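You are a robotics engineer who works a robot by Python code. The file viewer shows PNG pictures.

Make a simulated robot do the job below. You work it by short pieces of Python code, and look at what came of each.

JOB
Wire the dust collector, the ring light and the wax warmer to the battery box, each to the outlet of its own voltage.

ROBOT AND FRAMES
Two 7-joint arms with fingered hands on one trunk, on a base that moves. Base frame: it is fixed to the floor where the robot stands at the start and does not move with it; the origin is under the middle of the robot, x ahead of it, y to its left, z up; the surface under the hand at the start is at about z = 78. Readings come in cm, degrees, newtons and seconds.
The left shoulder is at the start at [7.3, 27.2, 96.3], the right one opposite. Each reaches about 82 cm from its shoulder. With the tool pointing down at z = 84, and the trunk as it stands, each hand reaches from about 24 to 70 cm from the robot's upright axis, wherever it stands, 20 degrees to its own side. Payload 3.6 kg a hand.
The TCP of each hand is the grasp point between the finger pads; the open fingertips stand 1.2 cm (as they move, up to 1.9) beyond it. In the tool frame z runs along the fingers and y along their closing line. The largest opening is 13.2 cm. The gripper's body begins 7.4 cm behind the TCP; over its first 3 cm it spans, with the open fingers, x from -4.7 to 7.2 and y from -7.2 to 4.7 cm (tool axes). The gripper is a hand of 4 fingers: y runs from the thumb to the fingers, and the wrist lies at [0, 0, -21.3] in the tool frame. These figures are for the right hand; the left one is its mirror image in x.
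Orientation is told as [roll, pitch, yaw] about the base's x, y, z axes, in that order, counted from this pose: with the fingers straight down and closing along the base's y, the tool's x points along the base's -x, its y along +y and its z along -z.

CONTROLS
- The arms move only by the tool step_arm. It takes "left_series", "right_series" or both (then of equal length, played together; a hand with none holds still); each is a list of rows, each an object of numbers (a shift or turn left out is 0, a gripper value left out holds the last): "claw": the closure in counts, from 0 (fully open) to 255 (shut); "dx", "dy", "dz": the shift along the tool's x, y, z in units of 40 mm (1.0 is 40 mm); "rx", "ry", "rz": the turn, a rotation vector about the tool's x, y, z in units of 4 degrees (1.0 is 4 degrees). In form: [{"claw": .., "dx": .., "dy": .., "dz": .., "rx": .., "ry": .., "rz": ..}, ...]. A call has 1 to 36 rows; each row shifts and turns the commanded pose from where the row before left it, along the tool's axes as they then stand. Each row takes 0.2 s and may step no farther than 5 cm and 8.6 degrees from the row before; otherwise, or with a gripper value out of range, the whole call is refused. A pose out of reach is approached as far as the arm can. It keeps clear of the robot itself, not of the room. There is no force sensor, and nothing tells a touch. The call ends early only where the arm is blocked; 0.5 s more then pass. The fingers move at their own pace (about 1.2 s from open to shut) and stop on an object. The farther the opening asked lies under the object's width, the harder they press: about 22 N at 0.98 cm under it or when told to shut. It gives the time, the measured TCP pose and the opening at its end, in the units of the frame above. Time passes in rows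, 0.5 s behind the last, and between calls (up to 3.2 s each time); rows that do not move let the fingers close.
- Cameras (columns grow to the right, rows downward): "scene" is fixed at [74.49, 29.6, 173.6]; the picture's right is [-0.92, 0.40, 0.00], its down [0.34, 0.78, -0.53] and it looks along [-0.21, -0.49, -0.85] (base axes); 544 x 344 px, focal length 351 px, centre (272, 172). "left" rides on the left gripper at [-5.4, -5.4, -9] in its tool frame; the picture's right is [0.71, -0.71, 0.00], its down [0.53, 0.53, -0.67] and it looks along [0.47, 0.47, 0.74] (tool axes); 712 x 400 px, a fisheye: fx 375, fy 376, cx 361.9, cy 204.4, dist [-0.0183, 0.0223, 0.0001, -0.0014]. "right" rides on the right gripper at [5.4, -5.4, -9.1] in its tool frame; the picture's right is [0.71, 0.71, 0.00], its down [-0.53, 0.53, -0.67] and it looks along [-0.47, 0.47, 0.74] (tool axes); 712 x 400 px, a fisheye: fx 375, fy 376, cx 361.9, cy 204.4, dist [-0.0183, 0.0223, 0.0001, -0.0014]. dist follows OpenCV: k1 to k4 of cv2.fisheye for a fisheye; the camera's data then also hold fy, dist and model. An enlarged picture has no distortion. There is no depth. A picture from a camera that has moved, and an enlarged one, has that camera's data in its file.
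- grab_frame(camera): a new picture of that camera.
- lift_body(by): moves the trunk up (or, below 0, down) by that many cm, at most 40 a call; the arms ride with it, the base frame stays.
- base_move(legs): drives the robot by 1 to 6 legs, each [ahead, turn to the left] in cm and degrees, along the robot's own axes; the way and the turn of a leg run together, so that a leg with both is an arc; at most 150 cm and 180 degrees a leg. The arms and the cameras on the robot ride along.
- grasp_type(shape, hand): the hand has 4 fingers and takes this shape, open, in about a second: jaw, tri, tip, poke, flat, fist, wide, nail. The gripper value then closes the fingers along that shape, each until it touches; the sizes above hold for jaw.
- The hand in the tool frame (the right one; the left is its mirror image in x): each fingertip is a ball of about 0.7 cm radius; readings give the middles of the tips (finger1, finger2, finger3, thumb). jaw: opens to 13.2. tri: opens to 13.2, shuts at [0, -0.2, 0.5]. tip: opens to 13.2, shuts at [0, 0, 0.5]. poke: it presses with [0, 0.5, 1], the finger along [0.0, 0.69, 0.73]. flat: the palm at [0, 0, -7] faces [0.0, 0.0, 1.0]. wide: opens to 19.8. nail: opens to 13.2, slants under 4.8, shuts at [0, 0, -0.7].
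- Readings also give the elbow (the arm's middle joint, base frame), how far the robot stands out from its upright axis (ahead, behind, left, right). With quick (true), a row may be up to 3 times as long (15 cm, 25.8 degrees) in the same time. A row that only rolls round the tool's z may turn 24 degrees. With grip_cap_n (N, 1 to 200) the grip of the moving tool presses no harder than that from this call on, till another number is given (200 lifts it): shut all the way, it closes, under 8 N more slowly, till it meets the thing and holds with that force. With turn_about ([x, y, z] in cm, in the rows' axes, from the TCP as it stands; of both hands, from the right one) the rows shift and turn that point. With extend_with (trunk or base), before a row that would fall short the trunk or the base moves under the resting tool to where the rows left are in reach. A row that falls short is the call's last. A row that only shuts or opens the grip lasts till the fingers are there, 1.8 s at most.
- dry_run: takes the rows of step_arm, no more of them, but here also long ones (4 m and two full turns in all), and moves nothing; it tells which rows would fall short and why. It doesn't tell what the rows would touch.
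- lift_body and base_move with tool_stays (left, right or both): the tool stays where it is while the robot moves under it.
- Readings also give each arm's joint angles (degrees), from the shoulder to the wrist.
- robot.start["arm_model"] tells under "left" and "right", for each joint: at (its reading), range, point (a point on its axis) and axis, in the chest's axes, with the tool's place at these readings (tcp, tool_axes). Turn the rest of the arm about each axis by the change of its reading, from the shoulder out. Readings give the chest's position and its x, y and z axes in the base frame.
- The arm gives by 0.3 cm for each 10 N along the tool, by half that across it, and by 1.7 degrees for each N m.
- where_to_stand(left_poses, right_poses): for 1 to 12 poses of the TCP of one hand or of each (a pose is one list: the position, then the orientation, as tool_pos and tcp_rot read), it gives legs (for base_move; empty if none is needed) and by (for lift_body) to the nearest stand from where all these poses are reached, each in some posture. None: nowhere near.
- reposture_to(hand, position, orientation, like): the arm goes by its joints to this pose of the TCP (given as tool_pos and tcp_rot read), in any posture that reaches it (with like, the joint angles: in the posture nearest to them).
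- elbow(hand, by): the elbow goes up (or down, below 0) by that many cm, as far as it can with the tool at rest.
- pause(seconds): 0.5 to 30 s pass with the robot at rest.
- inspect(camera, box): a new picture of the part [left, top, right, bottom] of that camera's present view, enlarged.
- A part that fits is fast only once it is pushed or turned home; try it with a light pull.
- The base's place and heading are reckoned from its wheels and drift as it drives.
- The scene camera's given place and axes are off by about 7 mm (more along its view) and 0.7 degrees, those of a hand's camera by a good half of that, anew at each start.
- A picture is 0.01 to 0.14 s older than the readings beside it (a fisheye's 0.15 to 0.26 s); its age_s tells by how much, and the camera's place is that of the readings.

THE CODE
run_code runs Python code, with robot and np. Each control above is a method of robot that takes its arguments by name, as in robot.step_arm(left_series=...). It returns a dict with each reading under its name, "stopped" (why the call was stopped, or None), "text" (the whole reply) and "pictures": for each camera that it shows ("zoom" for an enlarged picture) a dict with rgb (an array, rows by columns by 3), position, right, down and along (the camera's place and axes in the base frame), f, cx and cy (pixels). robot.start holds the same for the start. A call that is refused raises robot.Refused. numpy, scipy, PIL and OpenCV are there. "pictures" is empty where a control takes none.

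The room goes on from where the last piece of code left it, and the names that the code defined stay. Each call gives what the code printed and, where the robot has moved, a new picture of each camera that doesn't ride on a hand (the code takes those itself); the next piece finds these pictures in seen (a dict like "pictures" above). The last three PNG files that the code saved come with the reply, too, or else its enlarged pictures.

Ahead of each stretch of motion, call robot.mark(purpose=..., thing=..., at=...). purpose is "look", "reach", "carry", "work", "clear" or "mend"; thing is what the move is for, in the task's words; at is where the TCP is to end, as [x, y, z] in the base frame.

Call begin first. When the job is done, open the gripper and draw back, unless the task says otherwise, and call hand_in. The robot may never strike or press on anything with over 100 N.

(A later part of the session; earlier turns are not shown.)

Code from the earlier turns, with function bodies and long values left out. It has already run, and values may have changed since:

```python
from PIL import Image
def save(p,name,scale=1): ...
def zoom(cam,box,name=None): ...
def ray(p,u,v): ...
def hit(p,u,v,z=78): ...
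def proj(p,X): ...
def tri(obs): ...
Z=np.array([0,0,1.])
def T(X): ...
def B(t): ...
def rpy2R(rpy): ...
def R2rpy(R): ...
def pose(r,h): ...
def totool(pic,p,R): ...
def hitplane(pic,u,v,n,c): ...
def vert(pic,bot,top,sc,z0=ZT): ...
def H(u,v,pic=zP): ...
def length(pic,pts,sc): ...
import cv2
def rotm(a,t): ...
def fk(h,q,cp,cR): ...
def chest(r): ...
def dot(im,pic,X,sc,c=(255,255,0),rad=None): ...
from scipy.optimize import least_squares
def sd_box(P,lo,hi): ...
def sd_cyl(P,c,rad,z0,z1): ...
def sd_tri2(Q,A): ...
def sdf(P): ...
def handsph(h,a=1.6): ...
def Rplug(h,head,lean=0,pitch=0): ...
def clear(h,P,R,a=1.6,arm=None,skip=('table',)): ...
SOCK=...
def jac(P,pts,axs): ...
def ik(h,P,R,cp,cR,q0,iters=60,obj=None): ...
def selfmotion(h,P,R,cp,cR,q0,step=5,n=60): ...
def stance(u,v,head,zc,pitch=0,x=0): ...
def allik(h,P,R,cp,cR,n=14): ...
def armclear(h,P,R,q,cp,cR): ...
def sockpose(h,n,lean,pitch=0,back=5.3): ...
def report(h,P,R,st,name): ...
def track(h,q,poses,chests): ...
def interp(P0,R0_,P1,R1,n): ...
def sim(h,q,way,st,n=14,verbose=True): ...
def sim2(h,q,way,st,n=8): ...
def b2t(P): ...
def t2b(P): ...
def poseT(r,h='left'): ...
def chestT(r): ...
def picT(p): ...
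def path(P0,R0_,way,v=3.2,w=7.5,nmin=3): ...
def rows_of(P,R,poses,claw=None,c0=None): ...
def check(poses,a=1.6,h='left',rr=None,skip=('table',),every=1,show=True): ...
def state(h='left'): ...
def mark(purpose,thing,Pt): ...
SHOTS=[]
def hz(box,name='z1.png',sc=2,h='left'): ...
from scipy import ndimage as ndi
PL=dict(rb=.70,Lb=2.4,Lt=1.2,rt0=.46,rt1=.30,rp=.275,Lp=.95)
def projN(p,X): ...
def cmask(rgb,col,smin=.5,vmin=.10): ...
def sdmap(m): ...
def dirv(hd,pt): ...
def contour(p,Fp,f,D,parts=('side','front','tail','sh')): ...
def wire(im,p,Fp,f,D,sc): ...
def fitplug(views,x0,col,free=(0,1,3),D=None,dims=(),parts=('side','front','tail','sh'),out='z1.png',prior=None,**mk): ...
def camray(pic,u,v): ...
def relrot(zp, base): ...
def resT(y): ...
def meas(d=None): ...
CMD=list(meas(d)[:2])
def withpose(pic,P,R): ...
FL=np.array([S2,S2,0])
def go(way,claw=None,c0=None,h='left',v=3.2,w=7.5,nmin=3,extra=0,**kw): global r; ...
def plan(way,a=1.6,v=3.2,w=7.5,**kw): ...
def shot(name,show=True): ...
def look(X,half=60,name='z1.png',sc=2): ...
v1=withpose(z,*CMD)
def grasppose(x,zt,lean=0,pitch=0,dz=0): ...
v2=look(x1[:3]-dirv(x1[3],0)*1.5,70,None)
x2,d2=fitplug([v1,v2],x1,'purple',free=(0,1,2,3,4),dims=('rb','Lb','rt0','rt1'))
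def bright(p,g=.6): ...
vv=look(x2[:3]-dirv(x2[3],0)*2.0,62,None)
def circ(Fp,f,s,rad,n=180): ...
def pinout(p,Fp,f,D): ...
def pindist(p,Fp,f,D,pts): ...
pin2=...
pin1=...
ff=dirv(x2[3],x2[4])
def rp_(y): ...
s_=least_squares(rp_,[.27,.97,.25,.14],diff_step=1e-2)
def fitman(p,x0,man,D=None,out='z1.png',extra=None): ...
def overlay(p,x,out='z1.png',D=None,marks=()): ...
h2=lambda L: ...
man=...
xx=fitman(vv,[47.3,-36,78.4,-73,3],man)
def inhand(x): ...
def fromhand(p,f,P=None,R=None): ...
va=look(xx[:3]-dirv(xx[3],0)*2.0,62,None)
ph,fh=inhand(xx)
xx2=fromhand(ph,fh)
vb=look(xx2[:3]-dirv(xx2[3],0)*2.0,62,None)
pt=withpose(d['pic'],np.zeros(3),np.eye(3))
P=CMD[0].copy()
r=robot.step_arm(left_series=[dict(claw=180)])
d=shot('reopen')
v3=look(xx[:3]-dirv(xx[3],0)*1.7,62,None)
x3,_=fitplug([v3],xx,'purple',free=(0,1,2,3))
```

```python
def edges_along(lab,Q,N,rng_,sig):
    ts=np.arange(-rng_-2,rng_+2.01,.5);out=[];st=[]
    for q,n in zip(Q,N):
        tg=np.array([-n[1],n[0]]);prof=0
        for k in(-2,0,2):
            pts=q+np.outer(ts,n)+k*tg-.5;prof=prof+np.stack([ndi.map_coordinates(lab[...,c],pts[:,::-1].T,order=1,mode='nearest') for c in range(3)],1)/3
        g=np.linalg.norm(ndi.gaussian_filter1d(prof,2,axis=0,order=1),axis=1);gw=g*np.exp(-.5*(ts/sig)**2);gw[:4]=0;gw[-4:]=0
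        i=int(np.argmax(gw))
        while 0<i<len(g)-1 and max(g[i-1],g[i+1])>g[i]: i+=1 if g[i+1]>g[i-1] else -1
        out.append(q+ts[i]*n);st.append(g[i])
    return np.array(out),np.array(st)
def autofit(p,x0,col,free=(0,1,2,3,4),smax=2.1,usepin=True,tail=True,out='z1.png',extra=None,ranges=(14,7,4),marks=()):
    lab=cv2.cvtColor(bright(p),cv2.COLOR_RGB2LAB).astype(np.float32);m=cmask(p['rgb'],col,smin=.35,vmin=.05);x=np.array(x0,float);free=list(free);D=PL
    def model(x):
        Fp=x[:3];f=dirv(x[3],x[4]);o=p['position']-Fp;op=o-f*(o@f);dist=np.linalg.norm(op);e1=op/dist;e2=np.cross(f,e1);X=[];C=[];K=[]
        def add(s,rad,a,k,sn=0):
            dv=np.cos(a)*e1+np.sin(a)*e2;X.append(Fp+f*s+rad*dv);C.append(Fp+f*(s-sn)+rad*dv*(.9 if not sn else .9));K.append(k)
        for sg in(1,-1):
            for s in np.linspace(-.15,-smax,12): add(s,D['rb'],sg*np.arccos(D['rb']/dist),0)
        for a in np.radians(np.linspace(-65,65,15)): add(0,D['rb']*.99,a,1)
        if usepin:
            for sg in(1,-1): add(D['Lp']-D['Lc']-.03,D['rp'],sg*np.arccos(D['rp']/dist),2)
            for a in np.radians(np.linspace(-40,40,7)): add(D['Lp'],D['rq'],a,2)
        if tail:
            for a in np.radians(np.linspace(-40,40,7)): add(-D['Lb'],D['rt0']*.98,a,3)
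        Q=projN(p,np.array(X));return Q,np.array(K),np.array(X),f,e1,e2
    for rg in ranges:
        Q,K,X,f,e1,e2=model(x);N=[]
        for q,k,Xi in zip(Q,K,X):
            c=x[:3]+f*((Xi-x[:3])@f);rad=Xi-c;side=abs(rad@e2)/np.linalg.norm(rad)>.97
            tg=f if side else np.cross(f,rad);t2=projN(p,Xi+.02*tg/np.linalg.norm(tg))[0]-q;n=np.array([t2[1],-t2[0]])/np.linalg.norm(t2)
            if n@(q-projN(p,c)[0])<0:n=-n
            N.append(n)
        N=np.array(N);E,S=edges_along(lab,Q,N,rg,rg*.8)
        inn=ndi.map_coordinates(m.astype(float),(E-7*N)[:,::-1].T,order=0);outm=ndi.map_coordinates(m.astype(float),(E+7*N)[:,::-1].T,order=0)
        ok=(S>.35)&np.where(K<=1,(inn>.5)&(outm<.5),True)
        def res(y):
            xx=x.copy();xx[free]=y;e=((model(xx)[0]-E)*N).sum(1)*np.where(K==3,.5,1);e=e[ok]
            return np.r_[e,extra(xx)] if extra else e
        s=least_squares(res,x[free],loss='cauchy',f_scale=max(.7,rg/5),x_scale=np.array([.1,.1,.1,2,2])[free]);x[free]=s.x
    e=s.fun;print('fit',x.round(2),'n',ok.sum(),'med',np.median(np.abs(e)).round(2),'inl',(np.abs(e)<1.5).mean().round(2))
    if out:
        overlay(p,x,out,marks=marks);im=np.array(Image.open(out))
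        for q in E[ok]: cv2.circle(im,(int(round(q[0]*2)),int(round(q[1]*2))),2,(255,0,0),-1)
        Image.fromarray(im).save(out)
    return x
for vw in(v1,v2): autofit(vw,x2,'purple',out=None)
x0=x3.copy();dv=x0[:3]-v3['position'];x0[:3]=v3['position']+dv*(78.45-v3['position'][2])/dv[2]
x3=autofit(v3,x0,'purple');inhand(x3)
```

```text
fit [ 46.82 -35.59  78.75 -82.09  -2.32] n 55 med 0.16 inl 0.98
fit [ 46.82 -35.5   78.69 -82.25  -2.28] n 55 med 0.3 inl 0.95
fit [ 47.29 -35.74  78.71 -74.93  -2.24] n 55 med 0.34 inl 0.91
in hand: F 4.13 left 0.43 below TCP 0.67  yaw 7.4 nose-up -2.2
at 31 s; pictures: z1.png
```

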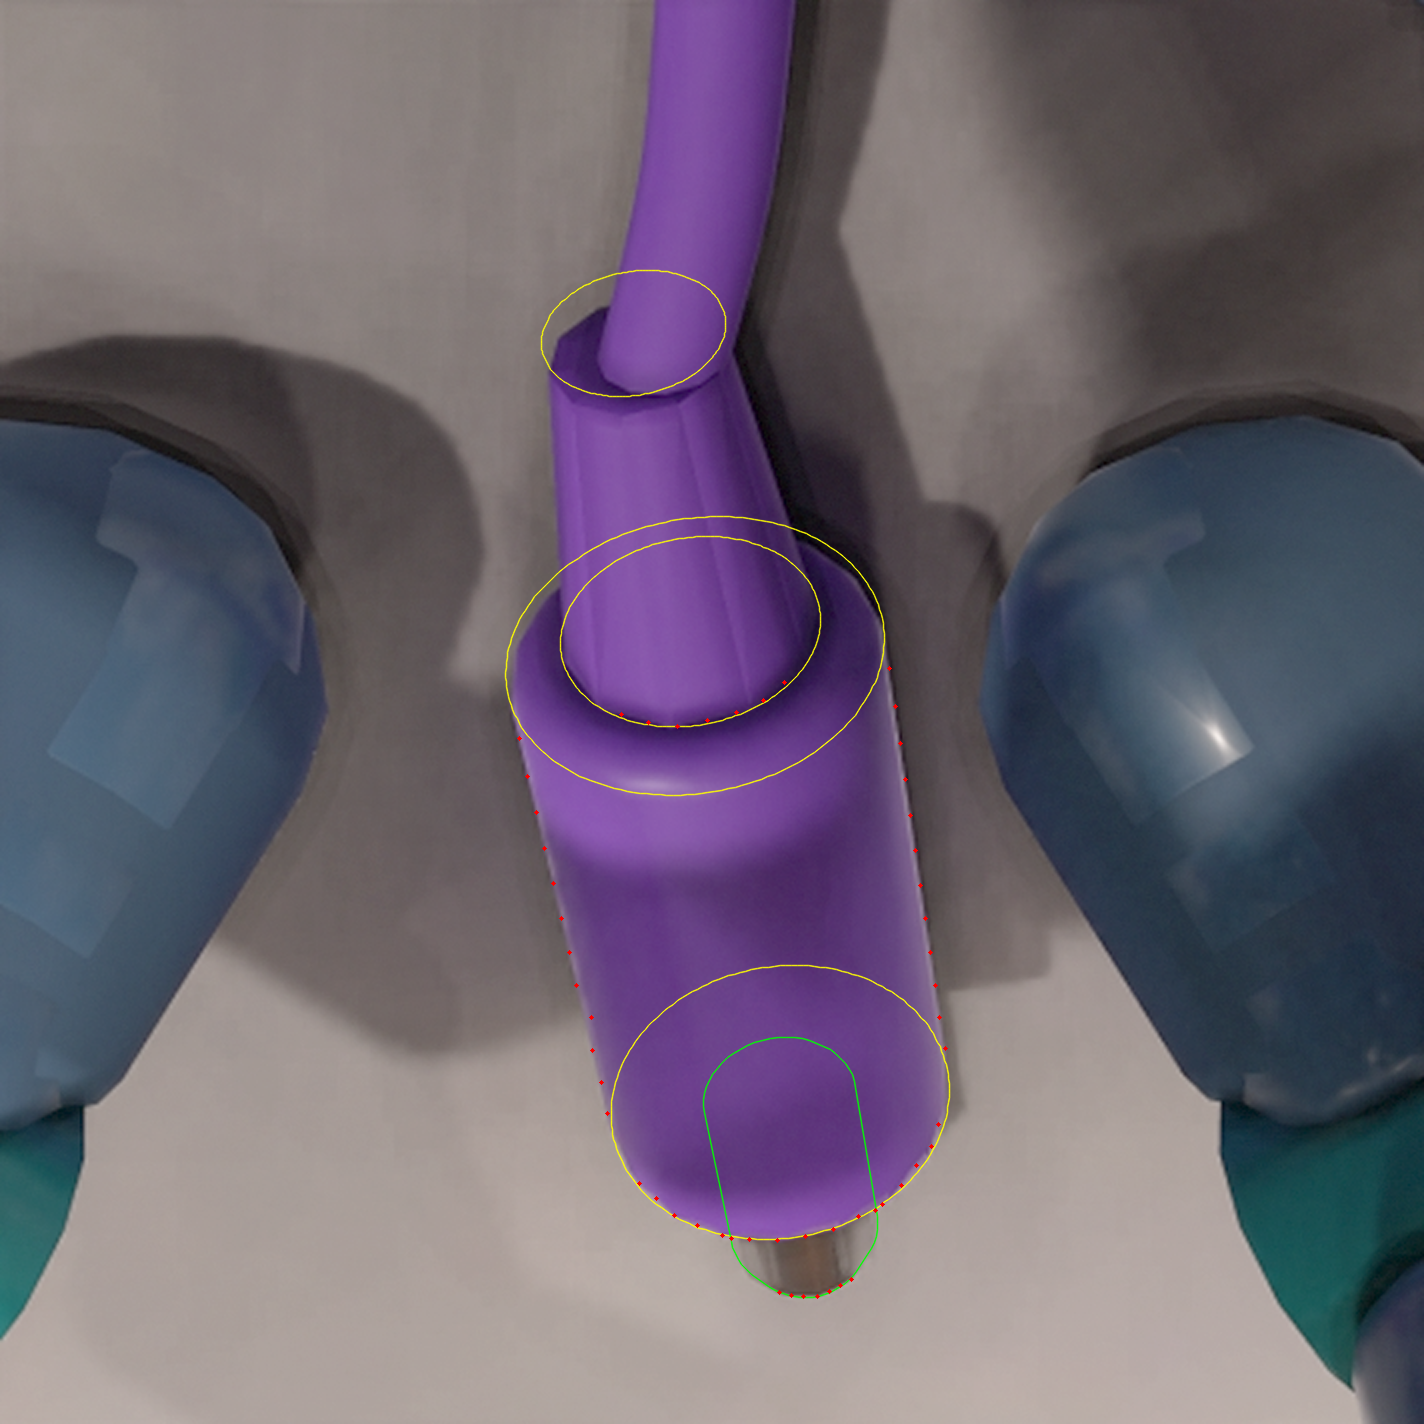

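```python
import io,contextlib
def quiet(fn,*a,**k):
    with contextlib.redirect_stdout(io.StringIO()): return fn(*a,**k)
base=dict(PL)
for Lb in(2.3,2.35,2.4):
  for Lp in(.87,.91,.95):
    PL.update(Lb=Lb,Lp=Lp)
    xs=[quiet(autofit,vw,x_,'purple',out=None,ranges=(7,4)) for vw,x_ in((v1,[46.82,-35.59,78.75,-82.1,-2]),(v2,[46.82,-35.5,78.69,-82.2,-2]),(v3,x3))]
    print(Lb,Lp,[x[[1,2,4]].round(2).tolist() for x in xs])
PL.update(base)
```

```text
2.3 0.87 [[-35.59, 78.79, 0.4], [-35.5, 78.71, -1.0], [-35.76, 78.71, -1.36]]
2.3 0.91 [[-35.58, 78.76, -1.91], [-35.49, 78.7, -2.09], [-35.73, 78.71, -2.01]]
2.3 0.95 [[-35.62, 78.64, -5.0], [-35.46, 78.7, -2.99], [-35.71, 78.71, -2.55]]
2.35 0.87 [[-35.6, 78.77, 0.54], [-35.49, 78.72, -0.54], [-35.73, 78.72, -1.0]]
2.35 0.91 [[-35.61, 78.71, -2.34], [-35.46, 78.73, -1.44], [-35.71, 78.72, -1.59]]
2.35 0.95 [[-35.57, 78.74, -4.36], [-35.5, 78.67, -3.68], [-35.69, 78.72, -2.1]]
2.4 0.87 [[-35.66, 78.64, -0.22], [-35.52, 78.68, -1.32], [-35.77, 78.7, -1.58]]
2.4 0.91 [[-35.6, 78.73, -2.26], [-35.5, 78.69, -2.25], [-35.74, 78.7, -2.21]]
2.4 0.95 [[-35.6, 78.68, -4.54], [-35.47, 78.7, -3.11], [-35.72, 78.7, -2.72]]
at 31 s; pictures: none, as the robot has not moved
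```

```python
PL.update(Lb=2.35,Lp=.885,rq=.175)
xs=[quiet(autofit,vw,x_,'purple',out=None,ranges=(7,4)) for vw,x_ in((v1,[46.82,-35.59,78.75,-82.1,-1]),(v2,[46.82,-35.5,78.69,-82.2,-1]),(v3,x3))];print(np.round(xs,2))
x3=xs[2]
def grasppose(x,F=3.3,dz=.62,lean=0,pitch=0):
    R=Rplug('left',x[3],lean,pitch);f=dirv(x[3],0);C=x[:3]-f*(F-1.32)+Z*(dz-.5)
    return C-R@(FL*1.32+[0,0,.5]),R
Pg,Rg=grasppose(x3);print(Pg)
mark('reach','plug of the purple cable',Pg)
go([(Pg,Rg)],v=1,claw=190,c0=180)
r=robot.step_arm(left_series=[dict(claw=c) for c in(200,210,255)],grip_cap_n=15);state();print(r['left_fingertips'])
d=shot('shut');va=look(x3[:3]-dirv(x3[3],0)*1.7,62,None)
xa=autofit(va,x3,'purple',smax=1.3);ph,fh=inhand(xa)
```

```text
[[ 4.681e+01 -3.559e+01  7.880e+01 -8.223e+01  7.700e-01]
 [ 4.682e+01 -3.550e+01  7.872e+01 -8.228e+01 -8.000e-02]
 [ 4.729e+01 -3.574e+01  7.873e+01 -7.465e+01 -5.100e-01]]
[ 46.41753762 -32.56032375  79.34768416]
t 32.0 stopped None P [ 46.59 -32.54  79.35] head -74.5 nose-up -0.0 up [0.002 0.001 1.   ] w 3.17 q [107.1, 3.3, -130.3, 68.9, -45.2, 42.2, 159.5] elbow [ 47.7 -11.3 120.6]
  cmd [ 46.42 -32.56  79.35] read-cmd [[0.17, 0.02, 0.0], [0.22, 0.06, 0.15]] rot [-0.07  0.07  0.14]
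t 33.3 stopped None P [ 46.53 -32.63  79.34] head -74.5 nose-up -0.0 up [0.002 0.001 1.   ] w 2.05 q [107.1, 3.2, -130.3, 68.9, -45.1, 42.2, 159.5] elbow [ 47.7 -11.3 120.6]
[[-0.7, 0.0, 0.02], [0.03, 1.34, 0.28], [1.2, 0.01, 0.32], [0.06, -0.62, 0.01]]
  cam-cmd [ 0.15 -0.1   0.14]
fit [ 47.23 -35.63  78.76 -76.65   1.8 ] n 46 med 0.38 inl 0.85
in hand: F 3.17 left -0.03 below TCP 0.59  yaw -2.0 nose-up 1.8
at 33 s; pictures: scene, l.png, z1.png
```

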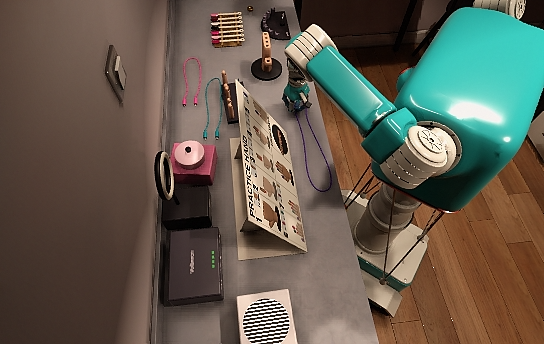

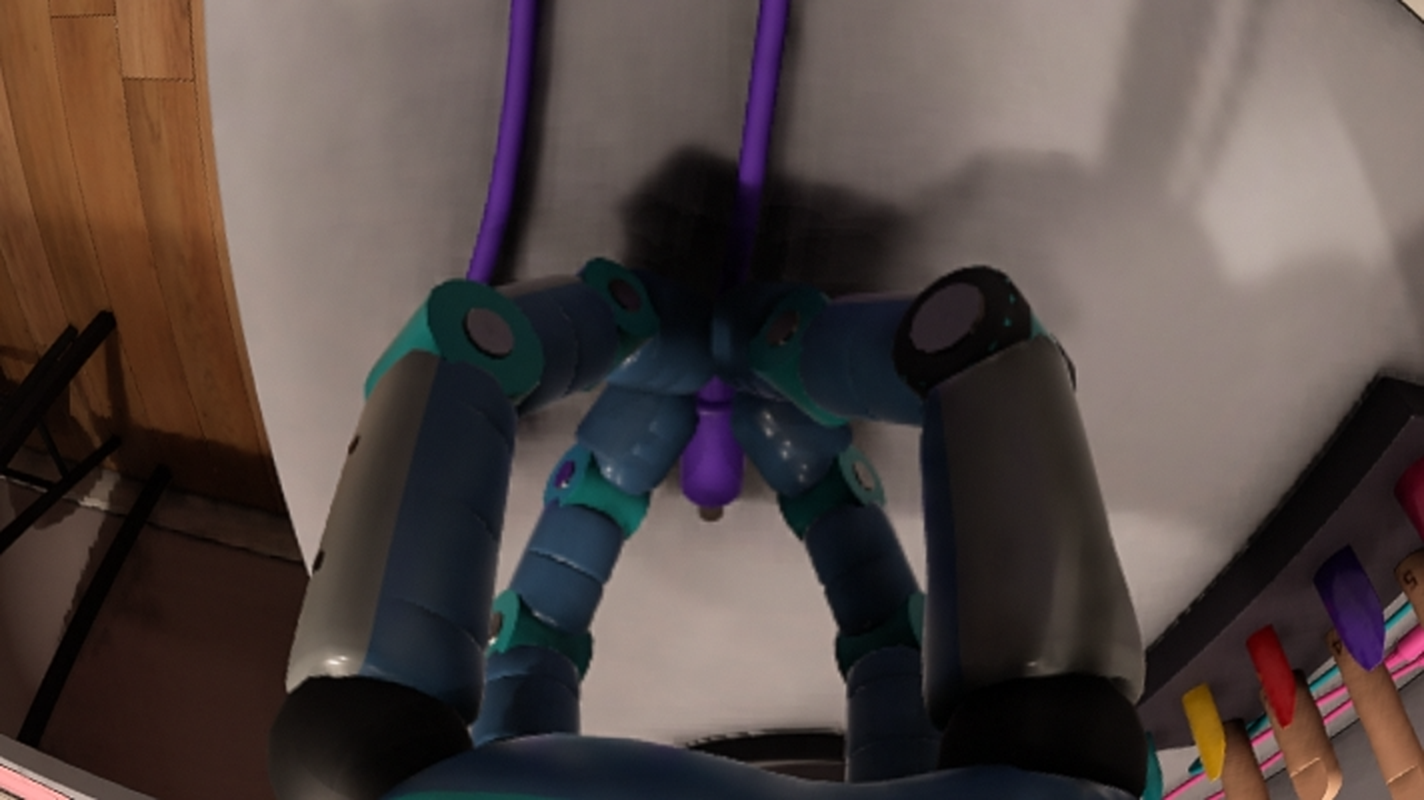

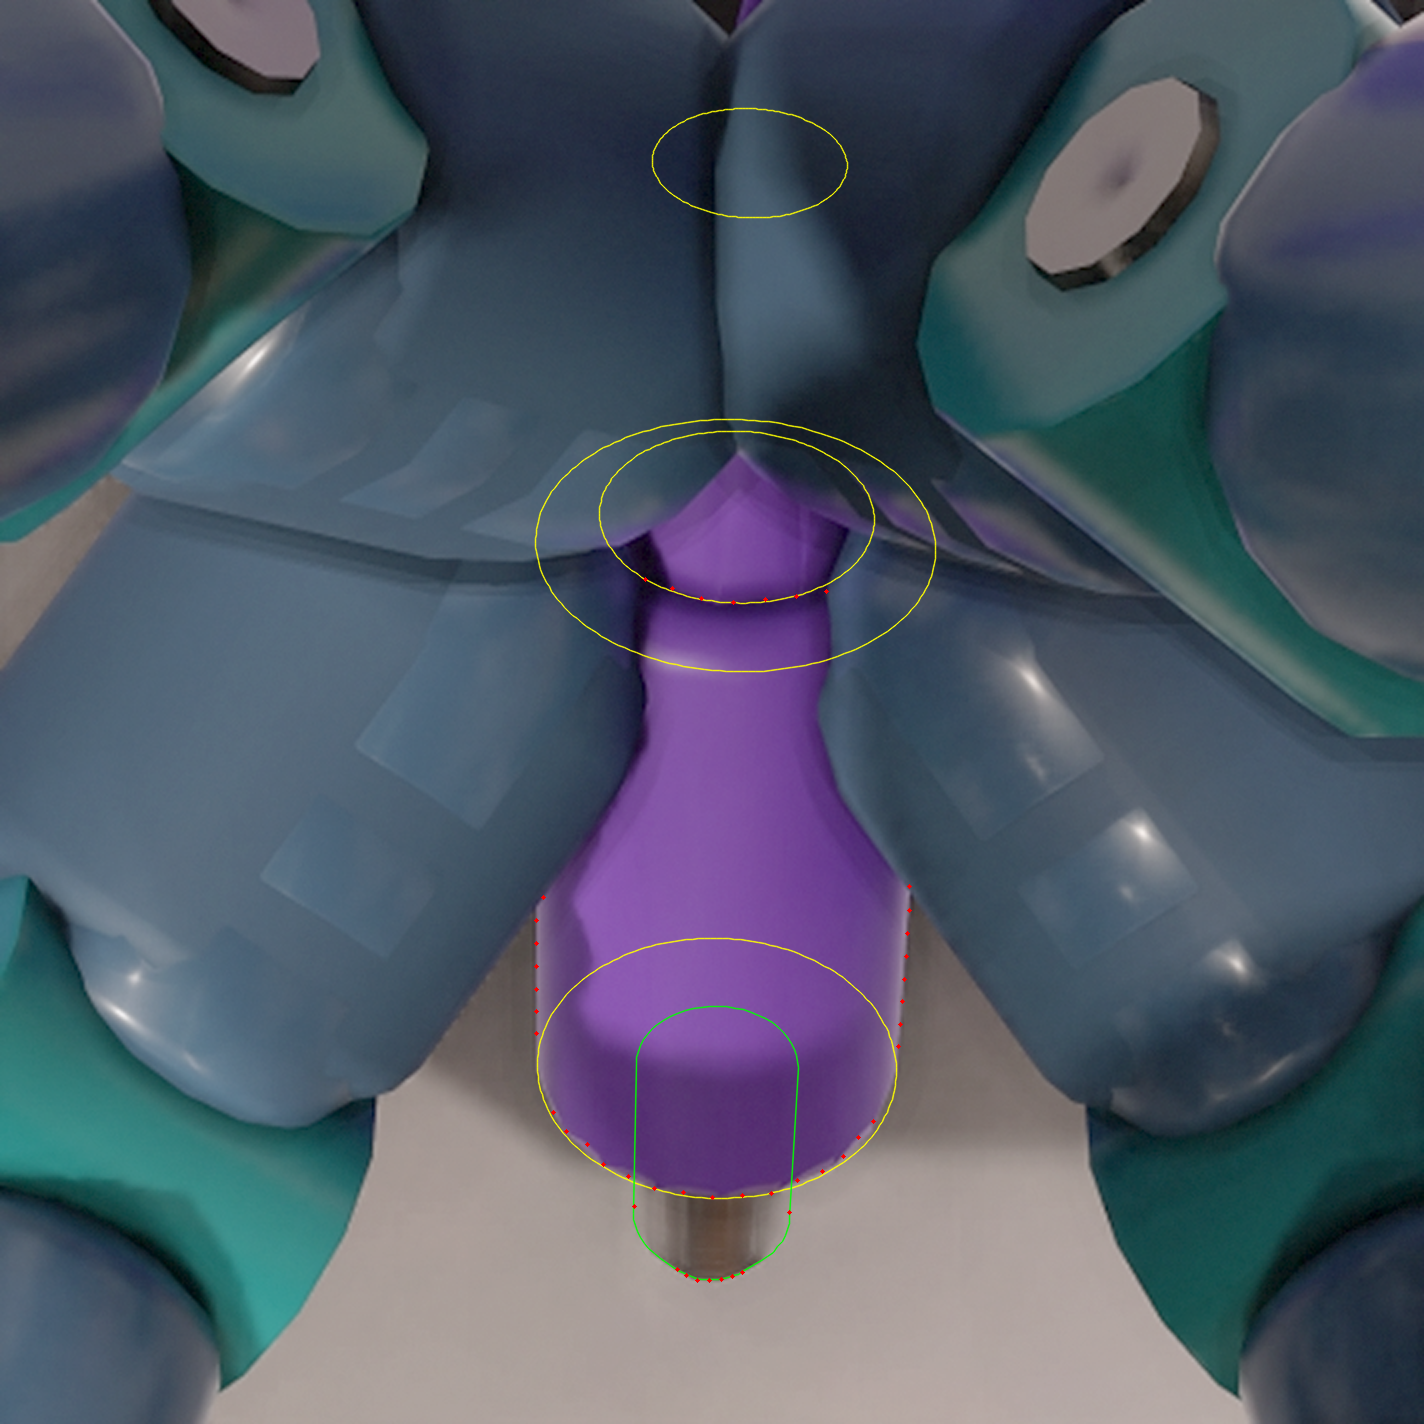

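```python
mark('carry','plug of the purple cable',SOCK['dust'][0]-[5,0,0])
go([(CMD[0]+Z*3,CMD[1])],v=.9);print(r['left_fingertips'])
d=shot('lifted');xx2=fromhand(ph,fh);vb=look(xx2[:3]-dirv(xx2[3],0)*1.7,62,None)
xb=autofit(vb,xx2,'purple',smax=1.3,ranges=(25,14,7,4));ph,fh=inhand(xb)
```

```text
t 34.8 stopped None P [ 46.47 -32.64  82.16] head -74.5 nose-up -0.0 up [0.002 0.001 1.   ] w 1.61 q [110.8, 5.4, -128.9, 72.0, -44.1, 43.6, 159.7] elbow [ 47.8 -11.  123.1]
  cmd [ 46.42 -32.56  82.35] read-cmd [[0.05, -0.08, -0.19], [-0.05, 0.05, 0.03]] rot [-0.01  0.09  0.16]
[[-0.35, -0.02, -0.1], [0.02, 1.18, 0.37], [1.31, 0.02, 0.39], [0.06, -0.46, -0.02]]
  cam-cmd [-0.05 -0.09 -0.13]
fit [ 47.2  -35.69  81.81 -78.28   9.47] n 46 med 0.38 inl 0.91
in hand: F 3.22 left -0.08 below TCP 0.54  yaw -3.6 nose-up 9.5
at 37 s; pictures: scene, l.png, z1.png
```

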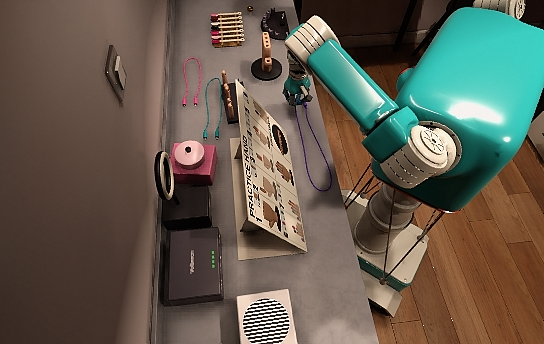

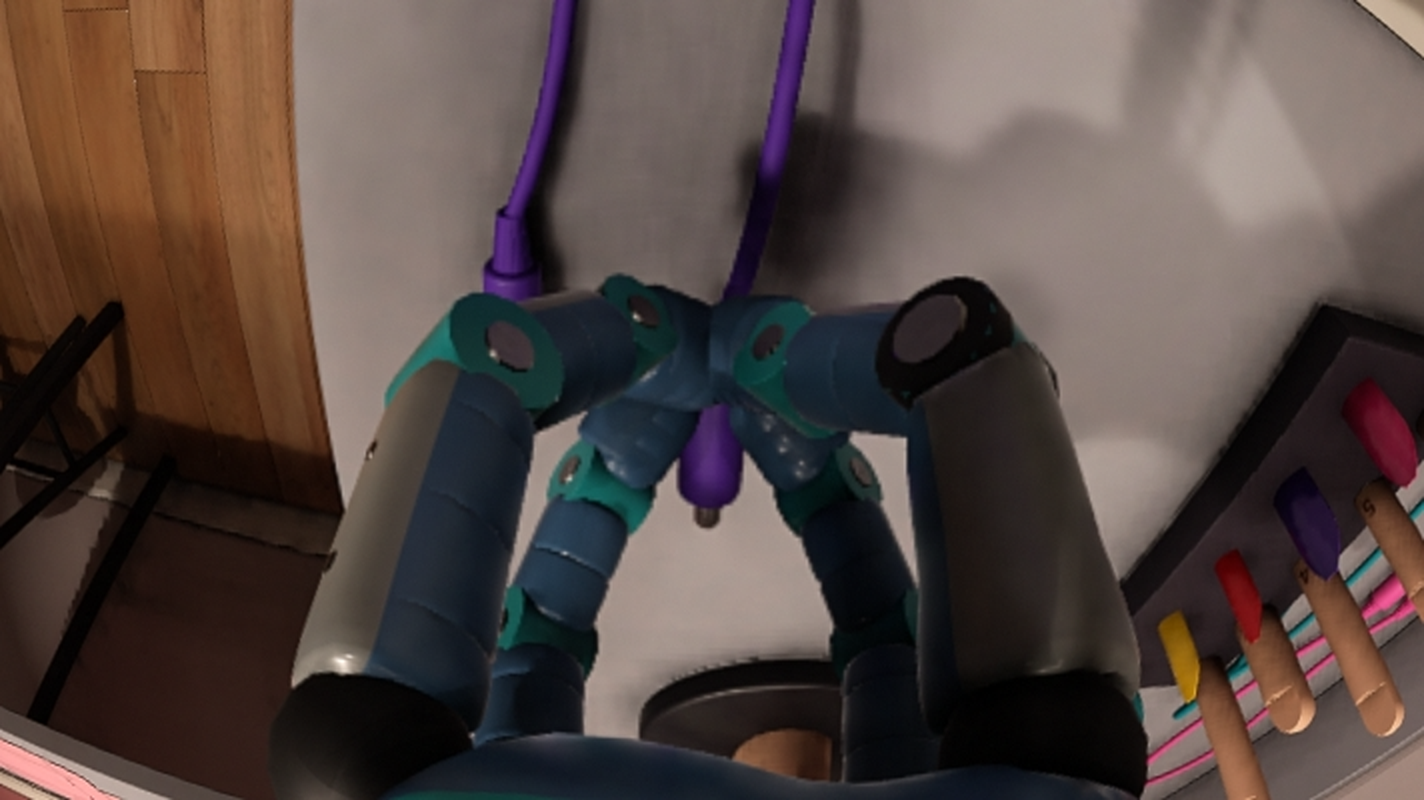

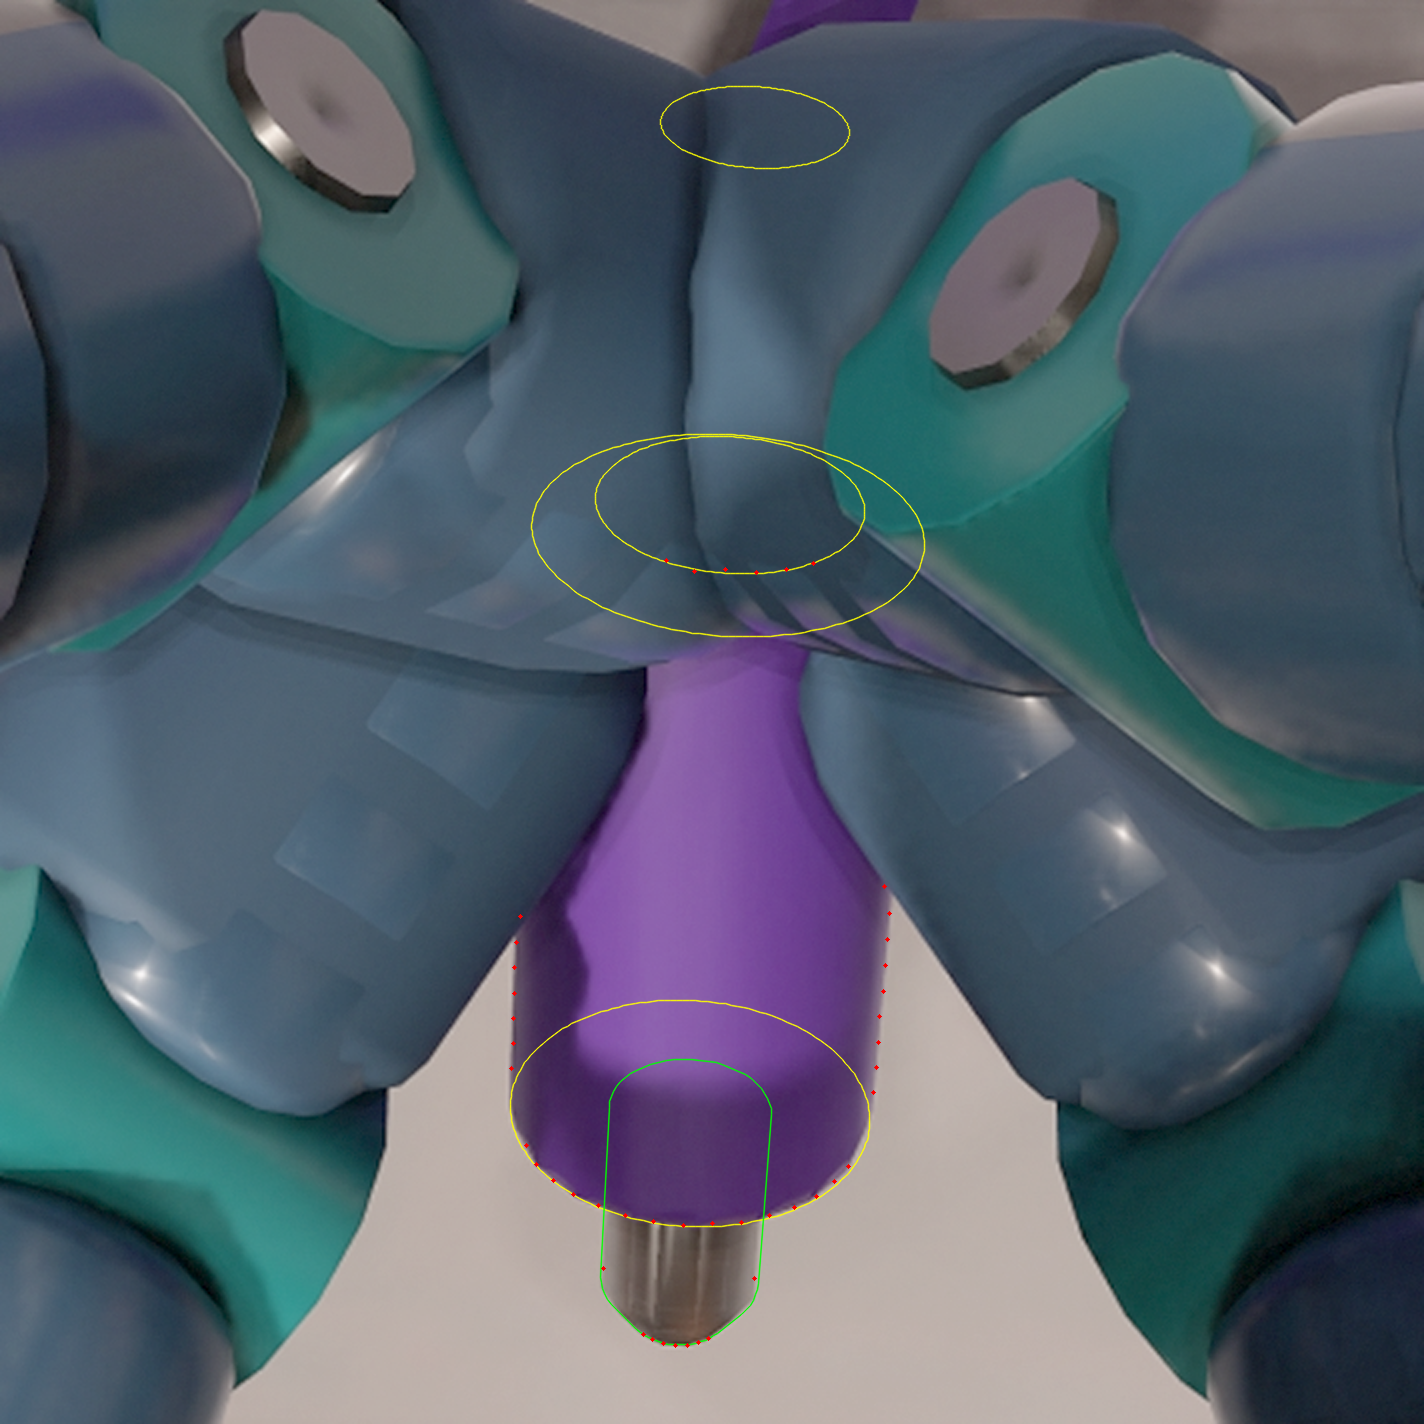

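```python
xb=autofit(vb,xb,'purple',smax=1.3,tail=False,out=None);inhand(xb)
r=robot.pause(seconds=1.5);state();print(r['left_fingertips'])
d=shot('lifted2',False);vc=look(xb[:3]-dirv(xb[3],0)*1.7,62,None)
xc=autofit(vc,xb,'purple',smax=1.3,tail=False,ranges=(25,14,7,4),out=None);ph,fh=inhand(xc)
save(zoom('scene',[272,72,322,122]),'z2.png',2)
pr=robot.grab_frame(camera='right')['pictures']['right'];c=proj(picT(pr),CMD[0]);print(c)
zr=zoom('right',[int(c[0]-25),int(c[1]-25),int(c[0]+25),int(c[1]+25)]);save(zr,'z3.png',1.5)
```

```text
fit [ 47.19 -35.67  81.83 -78.11   9.5 ] n 40 med 0.35 inl 0.85
in hand: F 3.20 left -0.07 below TCP 0.52  yaw -3.5 nose-up 9.5
t 40.4 stopped None P [ 46.48 -32.66  82.17] head -74.5 nose-up -0.0 up [0.002 0.001 1.   ] w 1.6 q [110.8, 5.4, -128.8, 72.0, -44.1, 43.6, 159.6] elbow [ 47.7 -11.3 123. ]
[[-0.35, -0.02, -0.1], [0.02, 1.18, 0.37], [1.31, 0.02, 0.39], [0.06, -0.46, -0.02]]
  cam-cmd [-0.05 -0.09 -0.14]
fit [ 47.19 -35.65  81.84 -78.11   9.61] n 40 med 0.43 inl 0.88
in hand: F 3.19 left -0.07 below TCP 0.51  yaw -3.5 nose-up 9.6
[506.8265561  180.52320479]
at 44 s; pictures: scene, z2.png, z3.png
```

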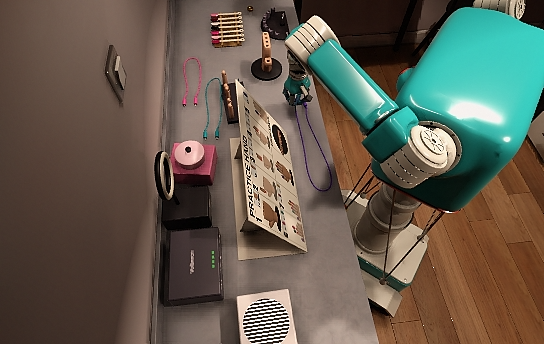

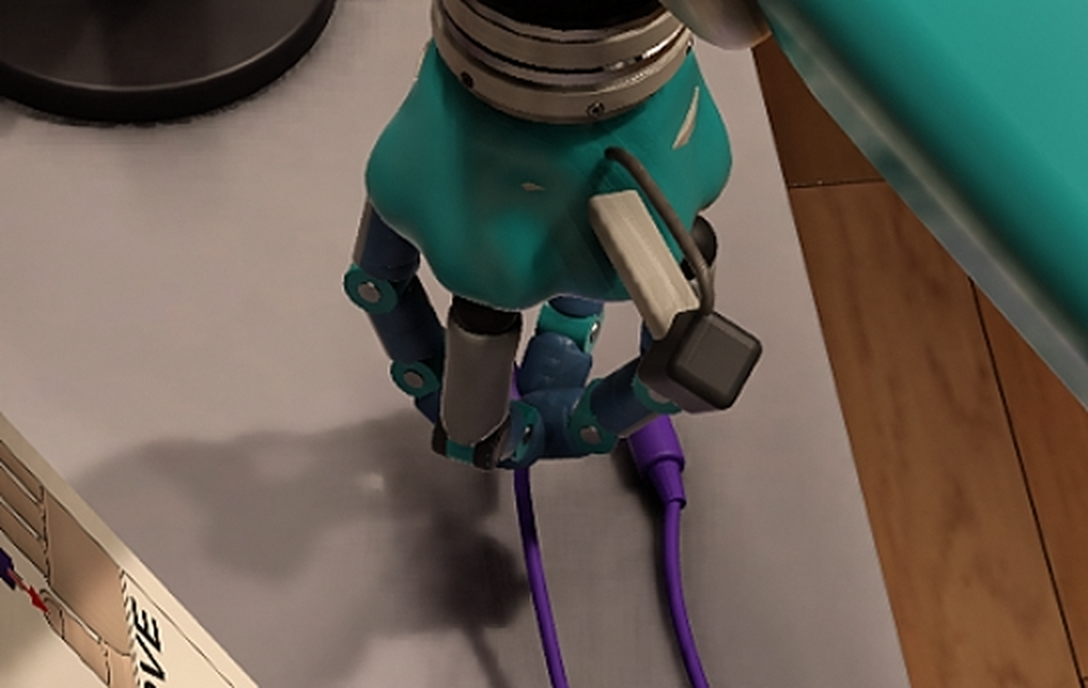

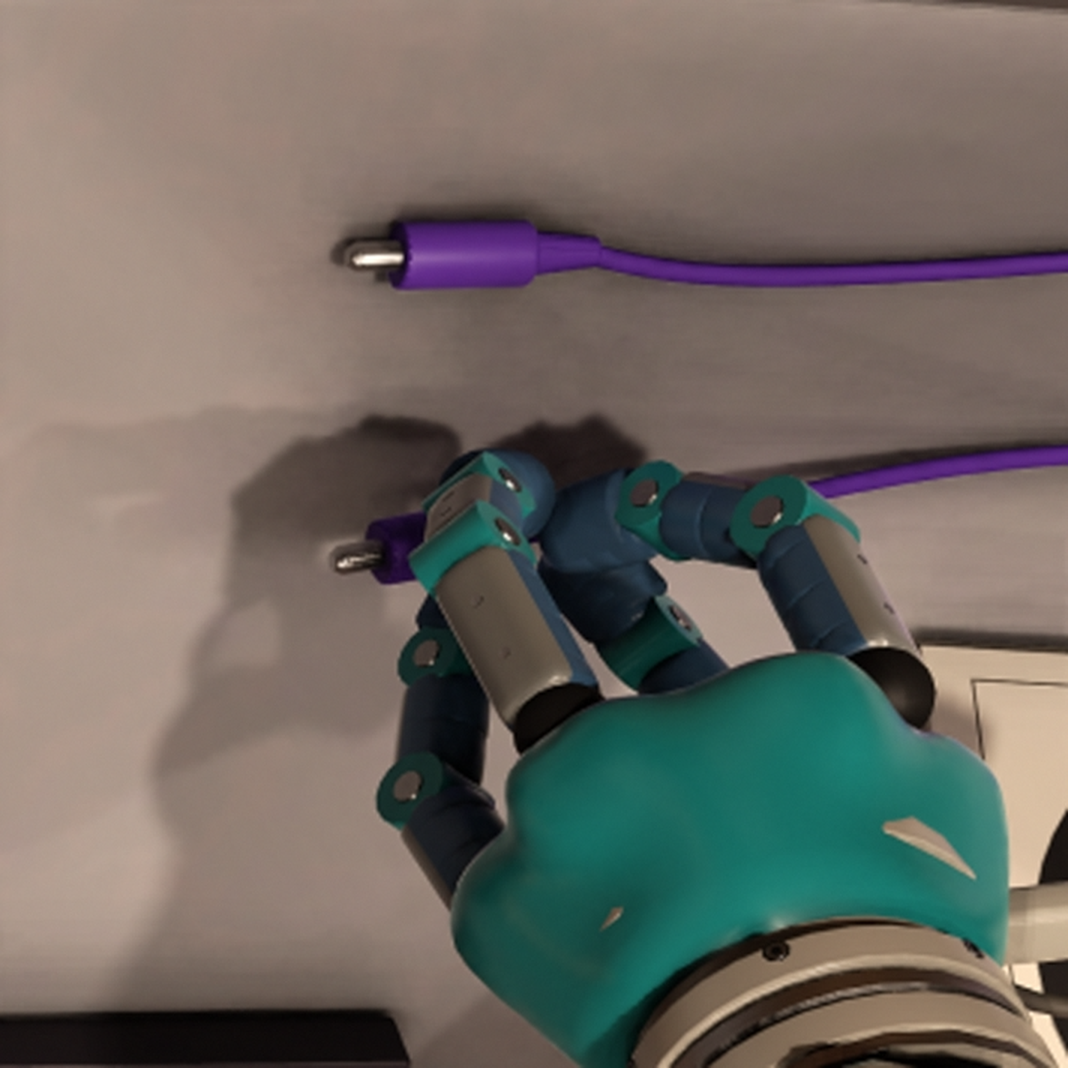

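```python
print([ (s['name'],s['cmd'][0].round(2).tolist(),len(s['zooms'])) for s in SHOTS if 'cmd' in s])
x=autofit(vv,[47.32,-35.63,78.6,-73.05,0.2],'purple',smax=1.3,out=None)
s1=[s for s in SHOTS if s['name']=='shut'][0];x=autofit(s1['zooms'][0],[47.32,-35.63,78.7,-73.05,0.2],'purple',smax=1.0,ranges=(25,14,7,4),out=None)
# second plug, not touched: height as seen from each stop
for s in SHOTS:
    if s['name'] in('over2','down','shut','reopen','lifted'):
        print(s['name'],s['cmd'][0].round(2),'meas-cmd',(s['meas'][0]-s['cmd'][0]).round(2))
# camera motion from static scene features between stops with the same hand heading
def match(a,b):
    sift=cv2.SIFT_create(4000,contrastThreshold=.01);up=lambda p:cv2.resize(cv2.cvtColor(bright(p),cv2.COLOR_RGB2GRAY),None,fx=2,fy=2,interpolation=cv2.INTER_CUBIC)
    k1,d1=sift.detectAndCompute(up(a),None);k2,d2=sift.detectAndCompute(up(b),None)
    ms=[m for m,n in cv2.BFMatcher().knnMatch(d1,d2,2) if m.distance<.75*n.distance]
    return np.array([k1[m.queryIdx].pt for m in ms])/2+.25,np.array([k2[m.trainIdx].pt for m in ms])/2+.25
sh={}
for s in SHOTS: sh.setdefault(s['name'],s)
for nm in('down','shut','reopen'):
    print(nm,'pixel of tray corner', proj(sh[nm]['v'],hit(sh['reopen']['v'],1400/2,332/2,79.2)))
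ims=[cv2.resize(bright(sh[nm]['pic'])[140:220,650:712],None,fx=8,fy=8,interpolation=cv2.INTER_CUBIC) for nm in('down','shut','reopen')]
Image.fromarray(np.hstack(ims)).save('z1.png')
```

```text
[('over2', [46.32, -31.74, 82.92], 1), ('down', [46.31, -31.71, 79.03], 2), ('shut', [46.31, -31.71, 79.27], 1), ('lifted', [46.31, -31.71, 82.27], 1), ('reopen', [46.31, -31.71, 79.38], 1), ('shut', [46.42, -32.56, 79.35], 1), ('lifted', [46.42, -32.56, 82.35], 1), ('lifted2', [46.42, -32.56, 82.35], 1)]
code31:20: RuntimeWarning: invalid value encountered in arccos
  for s in np.linspace(-.15,-smax,12): add(s,D['rb'],sg*np.arccos(D['rb']/dist),0)
fit [ 47.3  -35.47  78.69 -72.68   1.71] n 51 med 0.63 inl 0.78
fit [ 47.42 -36.47  78.01 -72.27   3.13] n 53 med 0.87 inl 0.68
over2 [ 46.32 -31.74  82.92] meas-cmd [ 0.02 -0.03 -0.04]
down [ 46.31 -31.71  79.03] meas-cmd [ 0.14  0.04 -0.01]
shut [ 46.31 -31.71  79.27] meas-cmd [ 0.08 -0.01  0.02]
lifted [ 46.31 -31.71  82.27] meas-cmd [-0.01 -0.01  0.03]
reopen [ 46.31 -31.71  79.38] meas-cmd [0.08 0.04 0.  ]
shut [ 46.42 -32.56  79.35] meas-cmd [ 0.13 -0.04  0.08]
lifted [ 46.42 -32.56  82.35] meas-cmd [-0.02 -0.04 -0.09]
down pixel of tray corner [704.73935067 171.22894056]
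shut pixel of tray corner [701.48263397 167.62721899]
reopen pixel of tray corner [700. 166.]
at 44 s; pictures: z1.png
```

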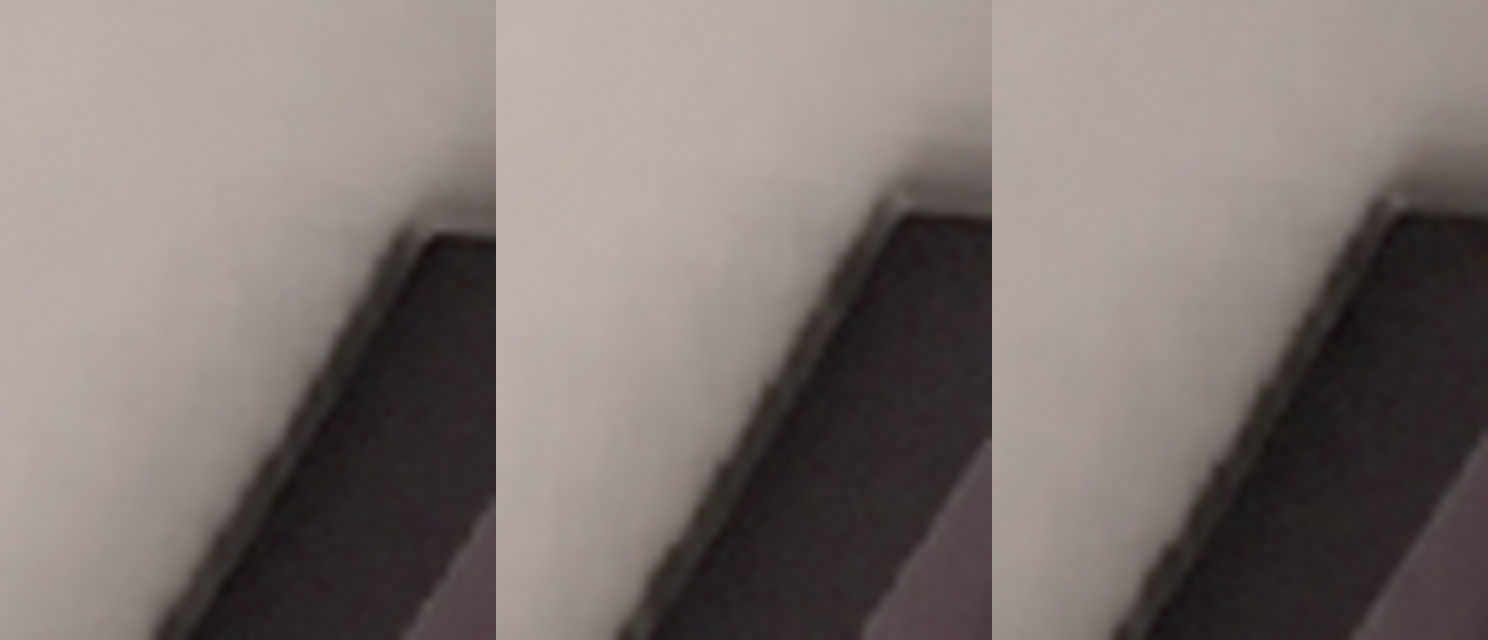

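```python
mark('mend','plug of the purple cable',CMD[0]-Z*3)
go([(CMD[0]-Z*2.95,CMD[1])],v=1.2)
r=robot.step_arm(left_series=[dict(claw=186)]);state();print(r['left_fingertips'])
d=shot('reopen2',False);v3=look(xa[:3]-dirv(xa[3],0)*1.7,62,None)
x3=autofit(v3,np.r_[xa[:4],0],'purple',ranges=(25,14,7,4));inhand(x3)
```

```text
t 46.4 stopped None P [ 46.43 -32.52  79.33] head -74.5 nose-up 0.1 up [0.001 0.002 1.   ] w 1.6 q [107.4, 3.2, -130.4, 69.1, -44.9, 42.1, 159.5] elbow [ 47.7 -11.5 120.9]
  cmd [ 46.42 -32.56  79.4 ] read-cmd [[0.02, 0.04, -0.07], [-0.03, 0.04, 0.23]] rot [-0.09  0.02  0.12]
t 48.0 stopped None P [ 46.52 -32.53  79.26] head -74.5 nose-up -0.0 up [0.002 0.001 1.   ] w 3.7 q [107.2, 3.1, -130.4, 68.8, -44.9, 42.2, 159.4] elbow [ 47.8 -11.5 120.7]
[[-2.57, 0.03, 0.56], [0.02, 2.52, 0.48], [2.48, 0.03, 0.54], [0.0, -2.5, 0.45]]
  cam-cmd [ 0.13  0.03 -0.13]
fit [ 47.16 -35.72  78.67 -78.13  -0.52] n 55 med 0.37 inl 0.84
in hand: F 3.24 left -0.12 below TCP 0.73  yaw -3.5 nose-up -0.5
at 48 s; pictures: scene, z1.png
```

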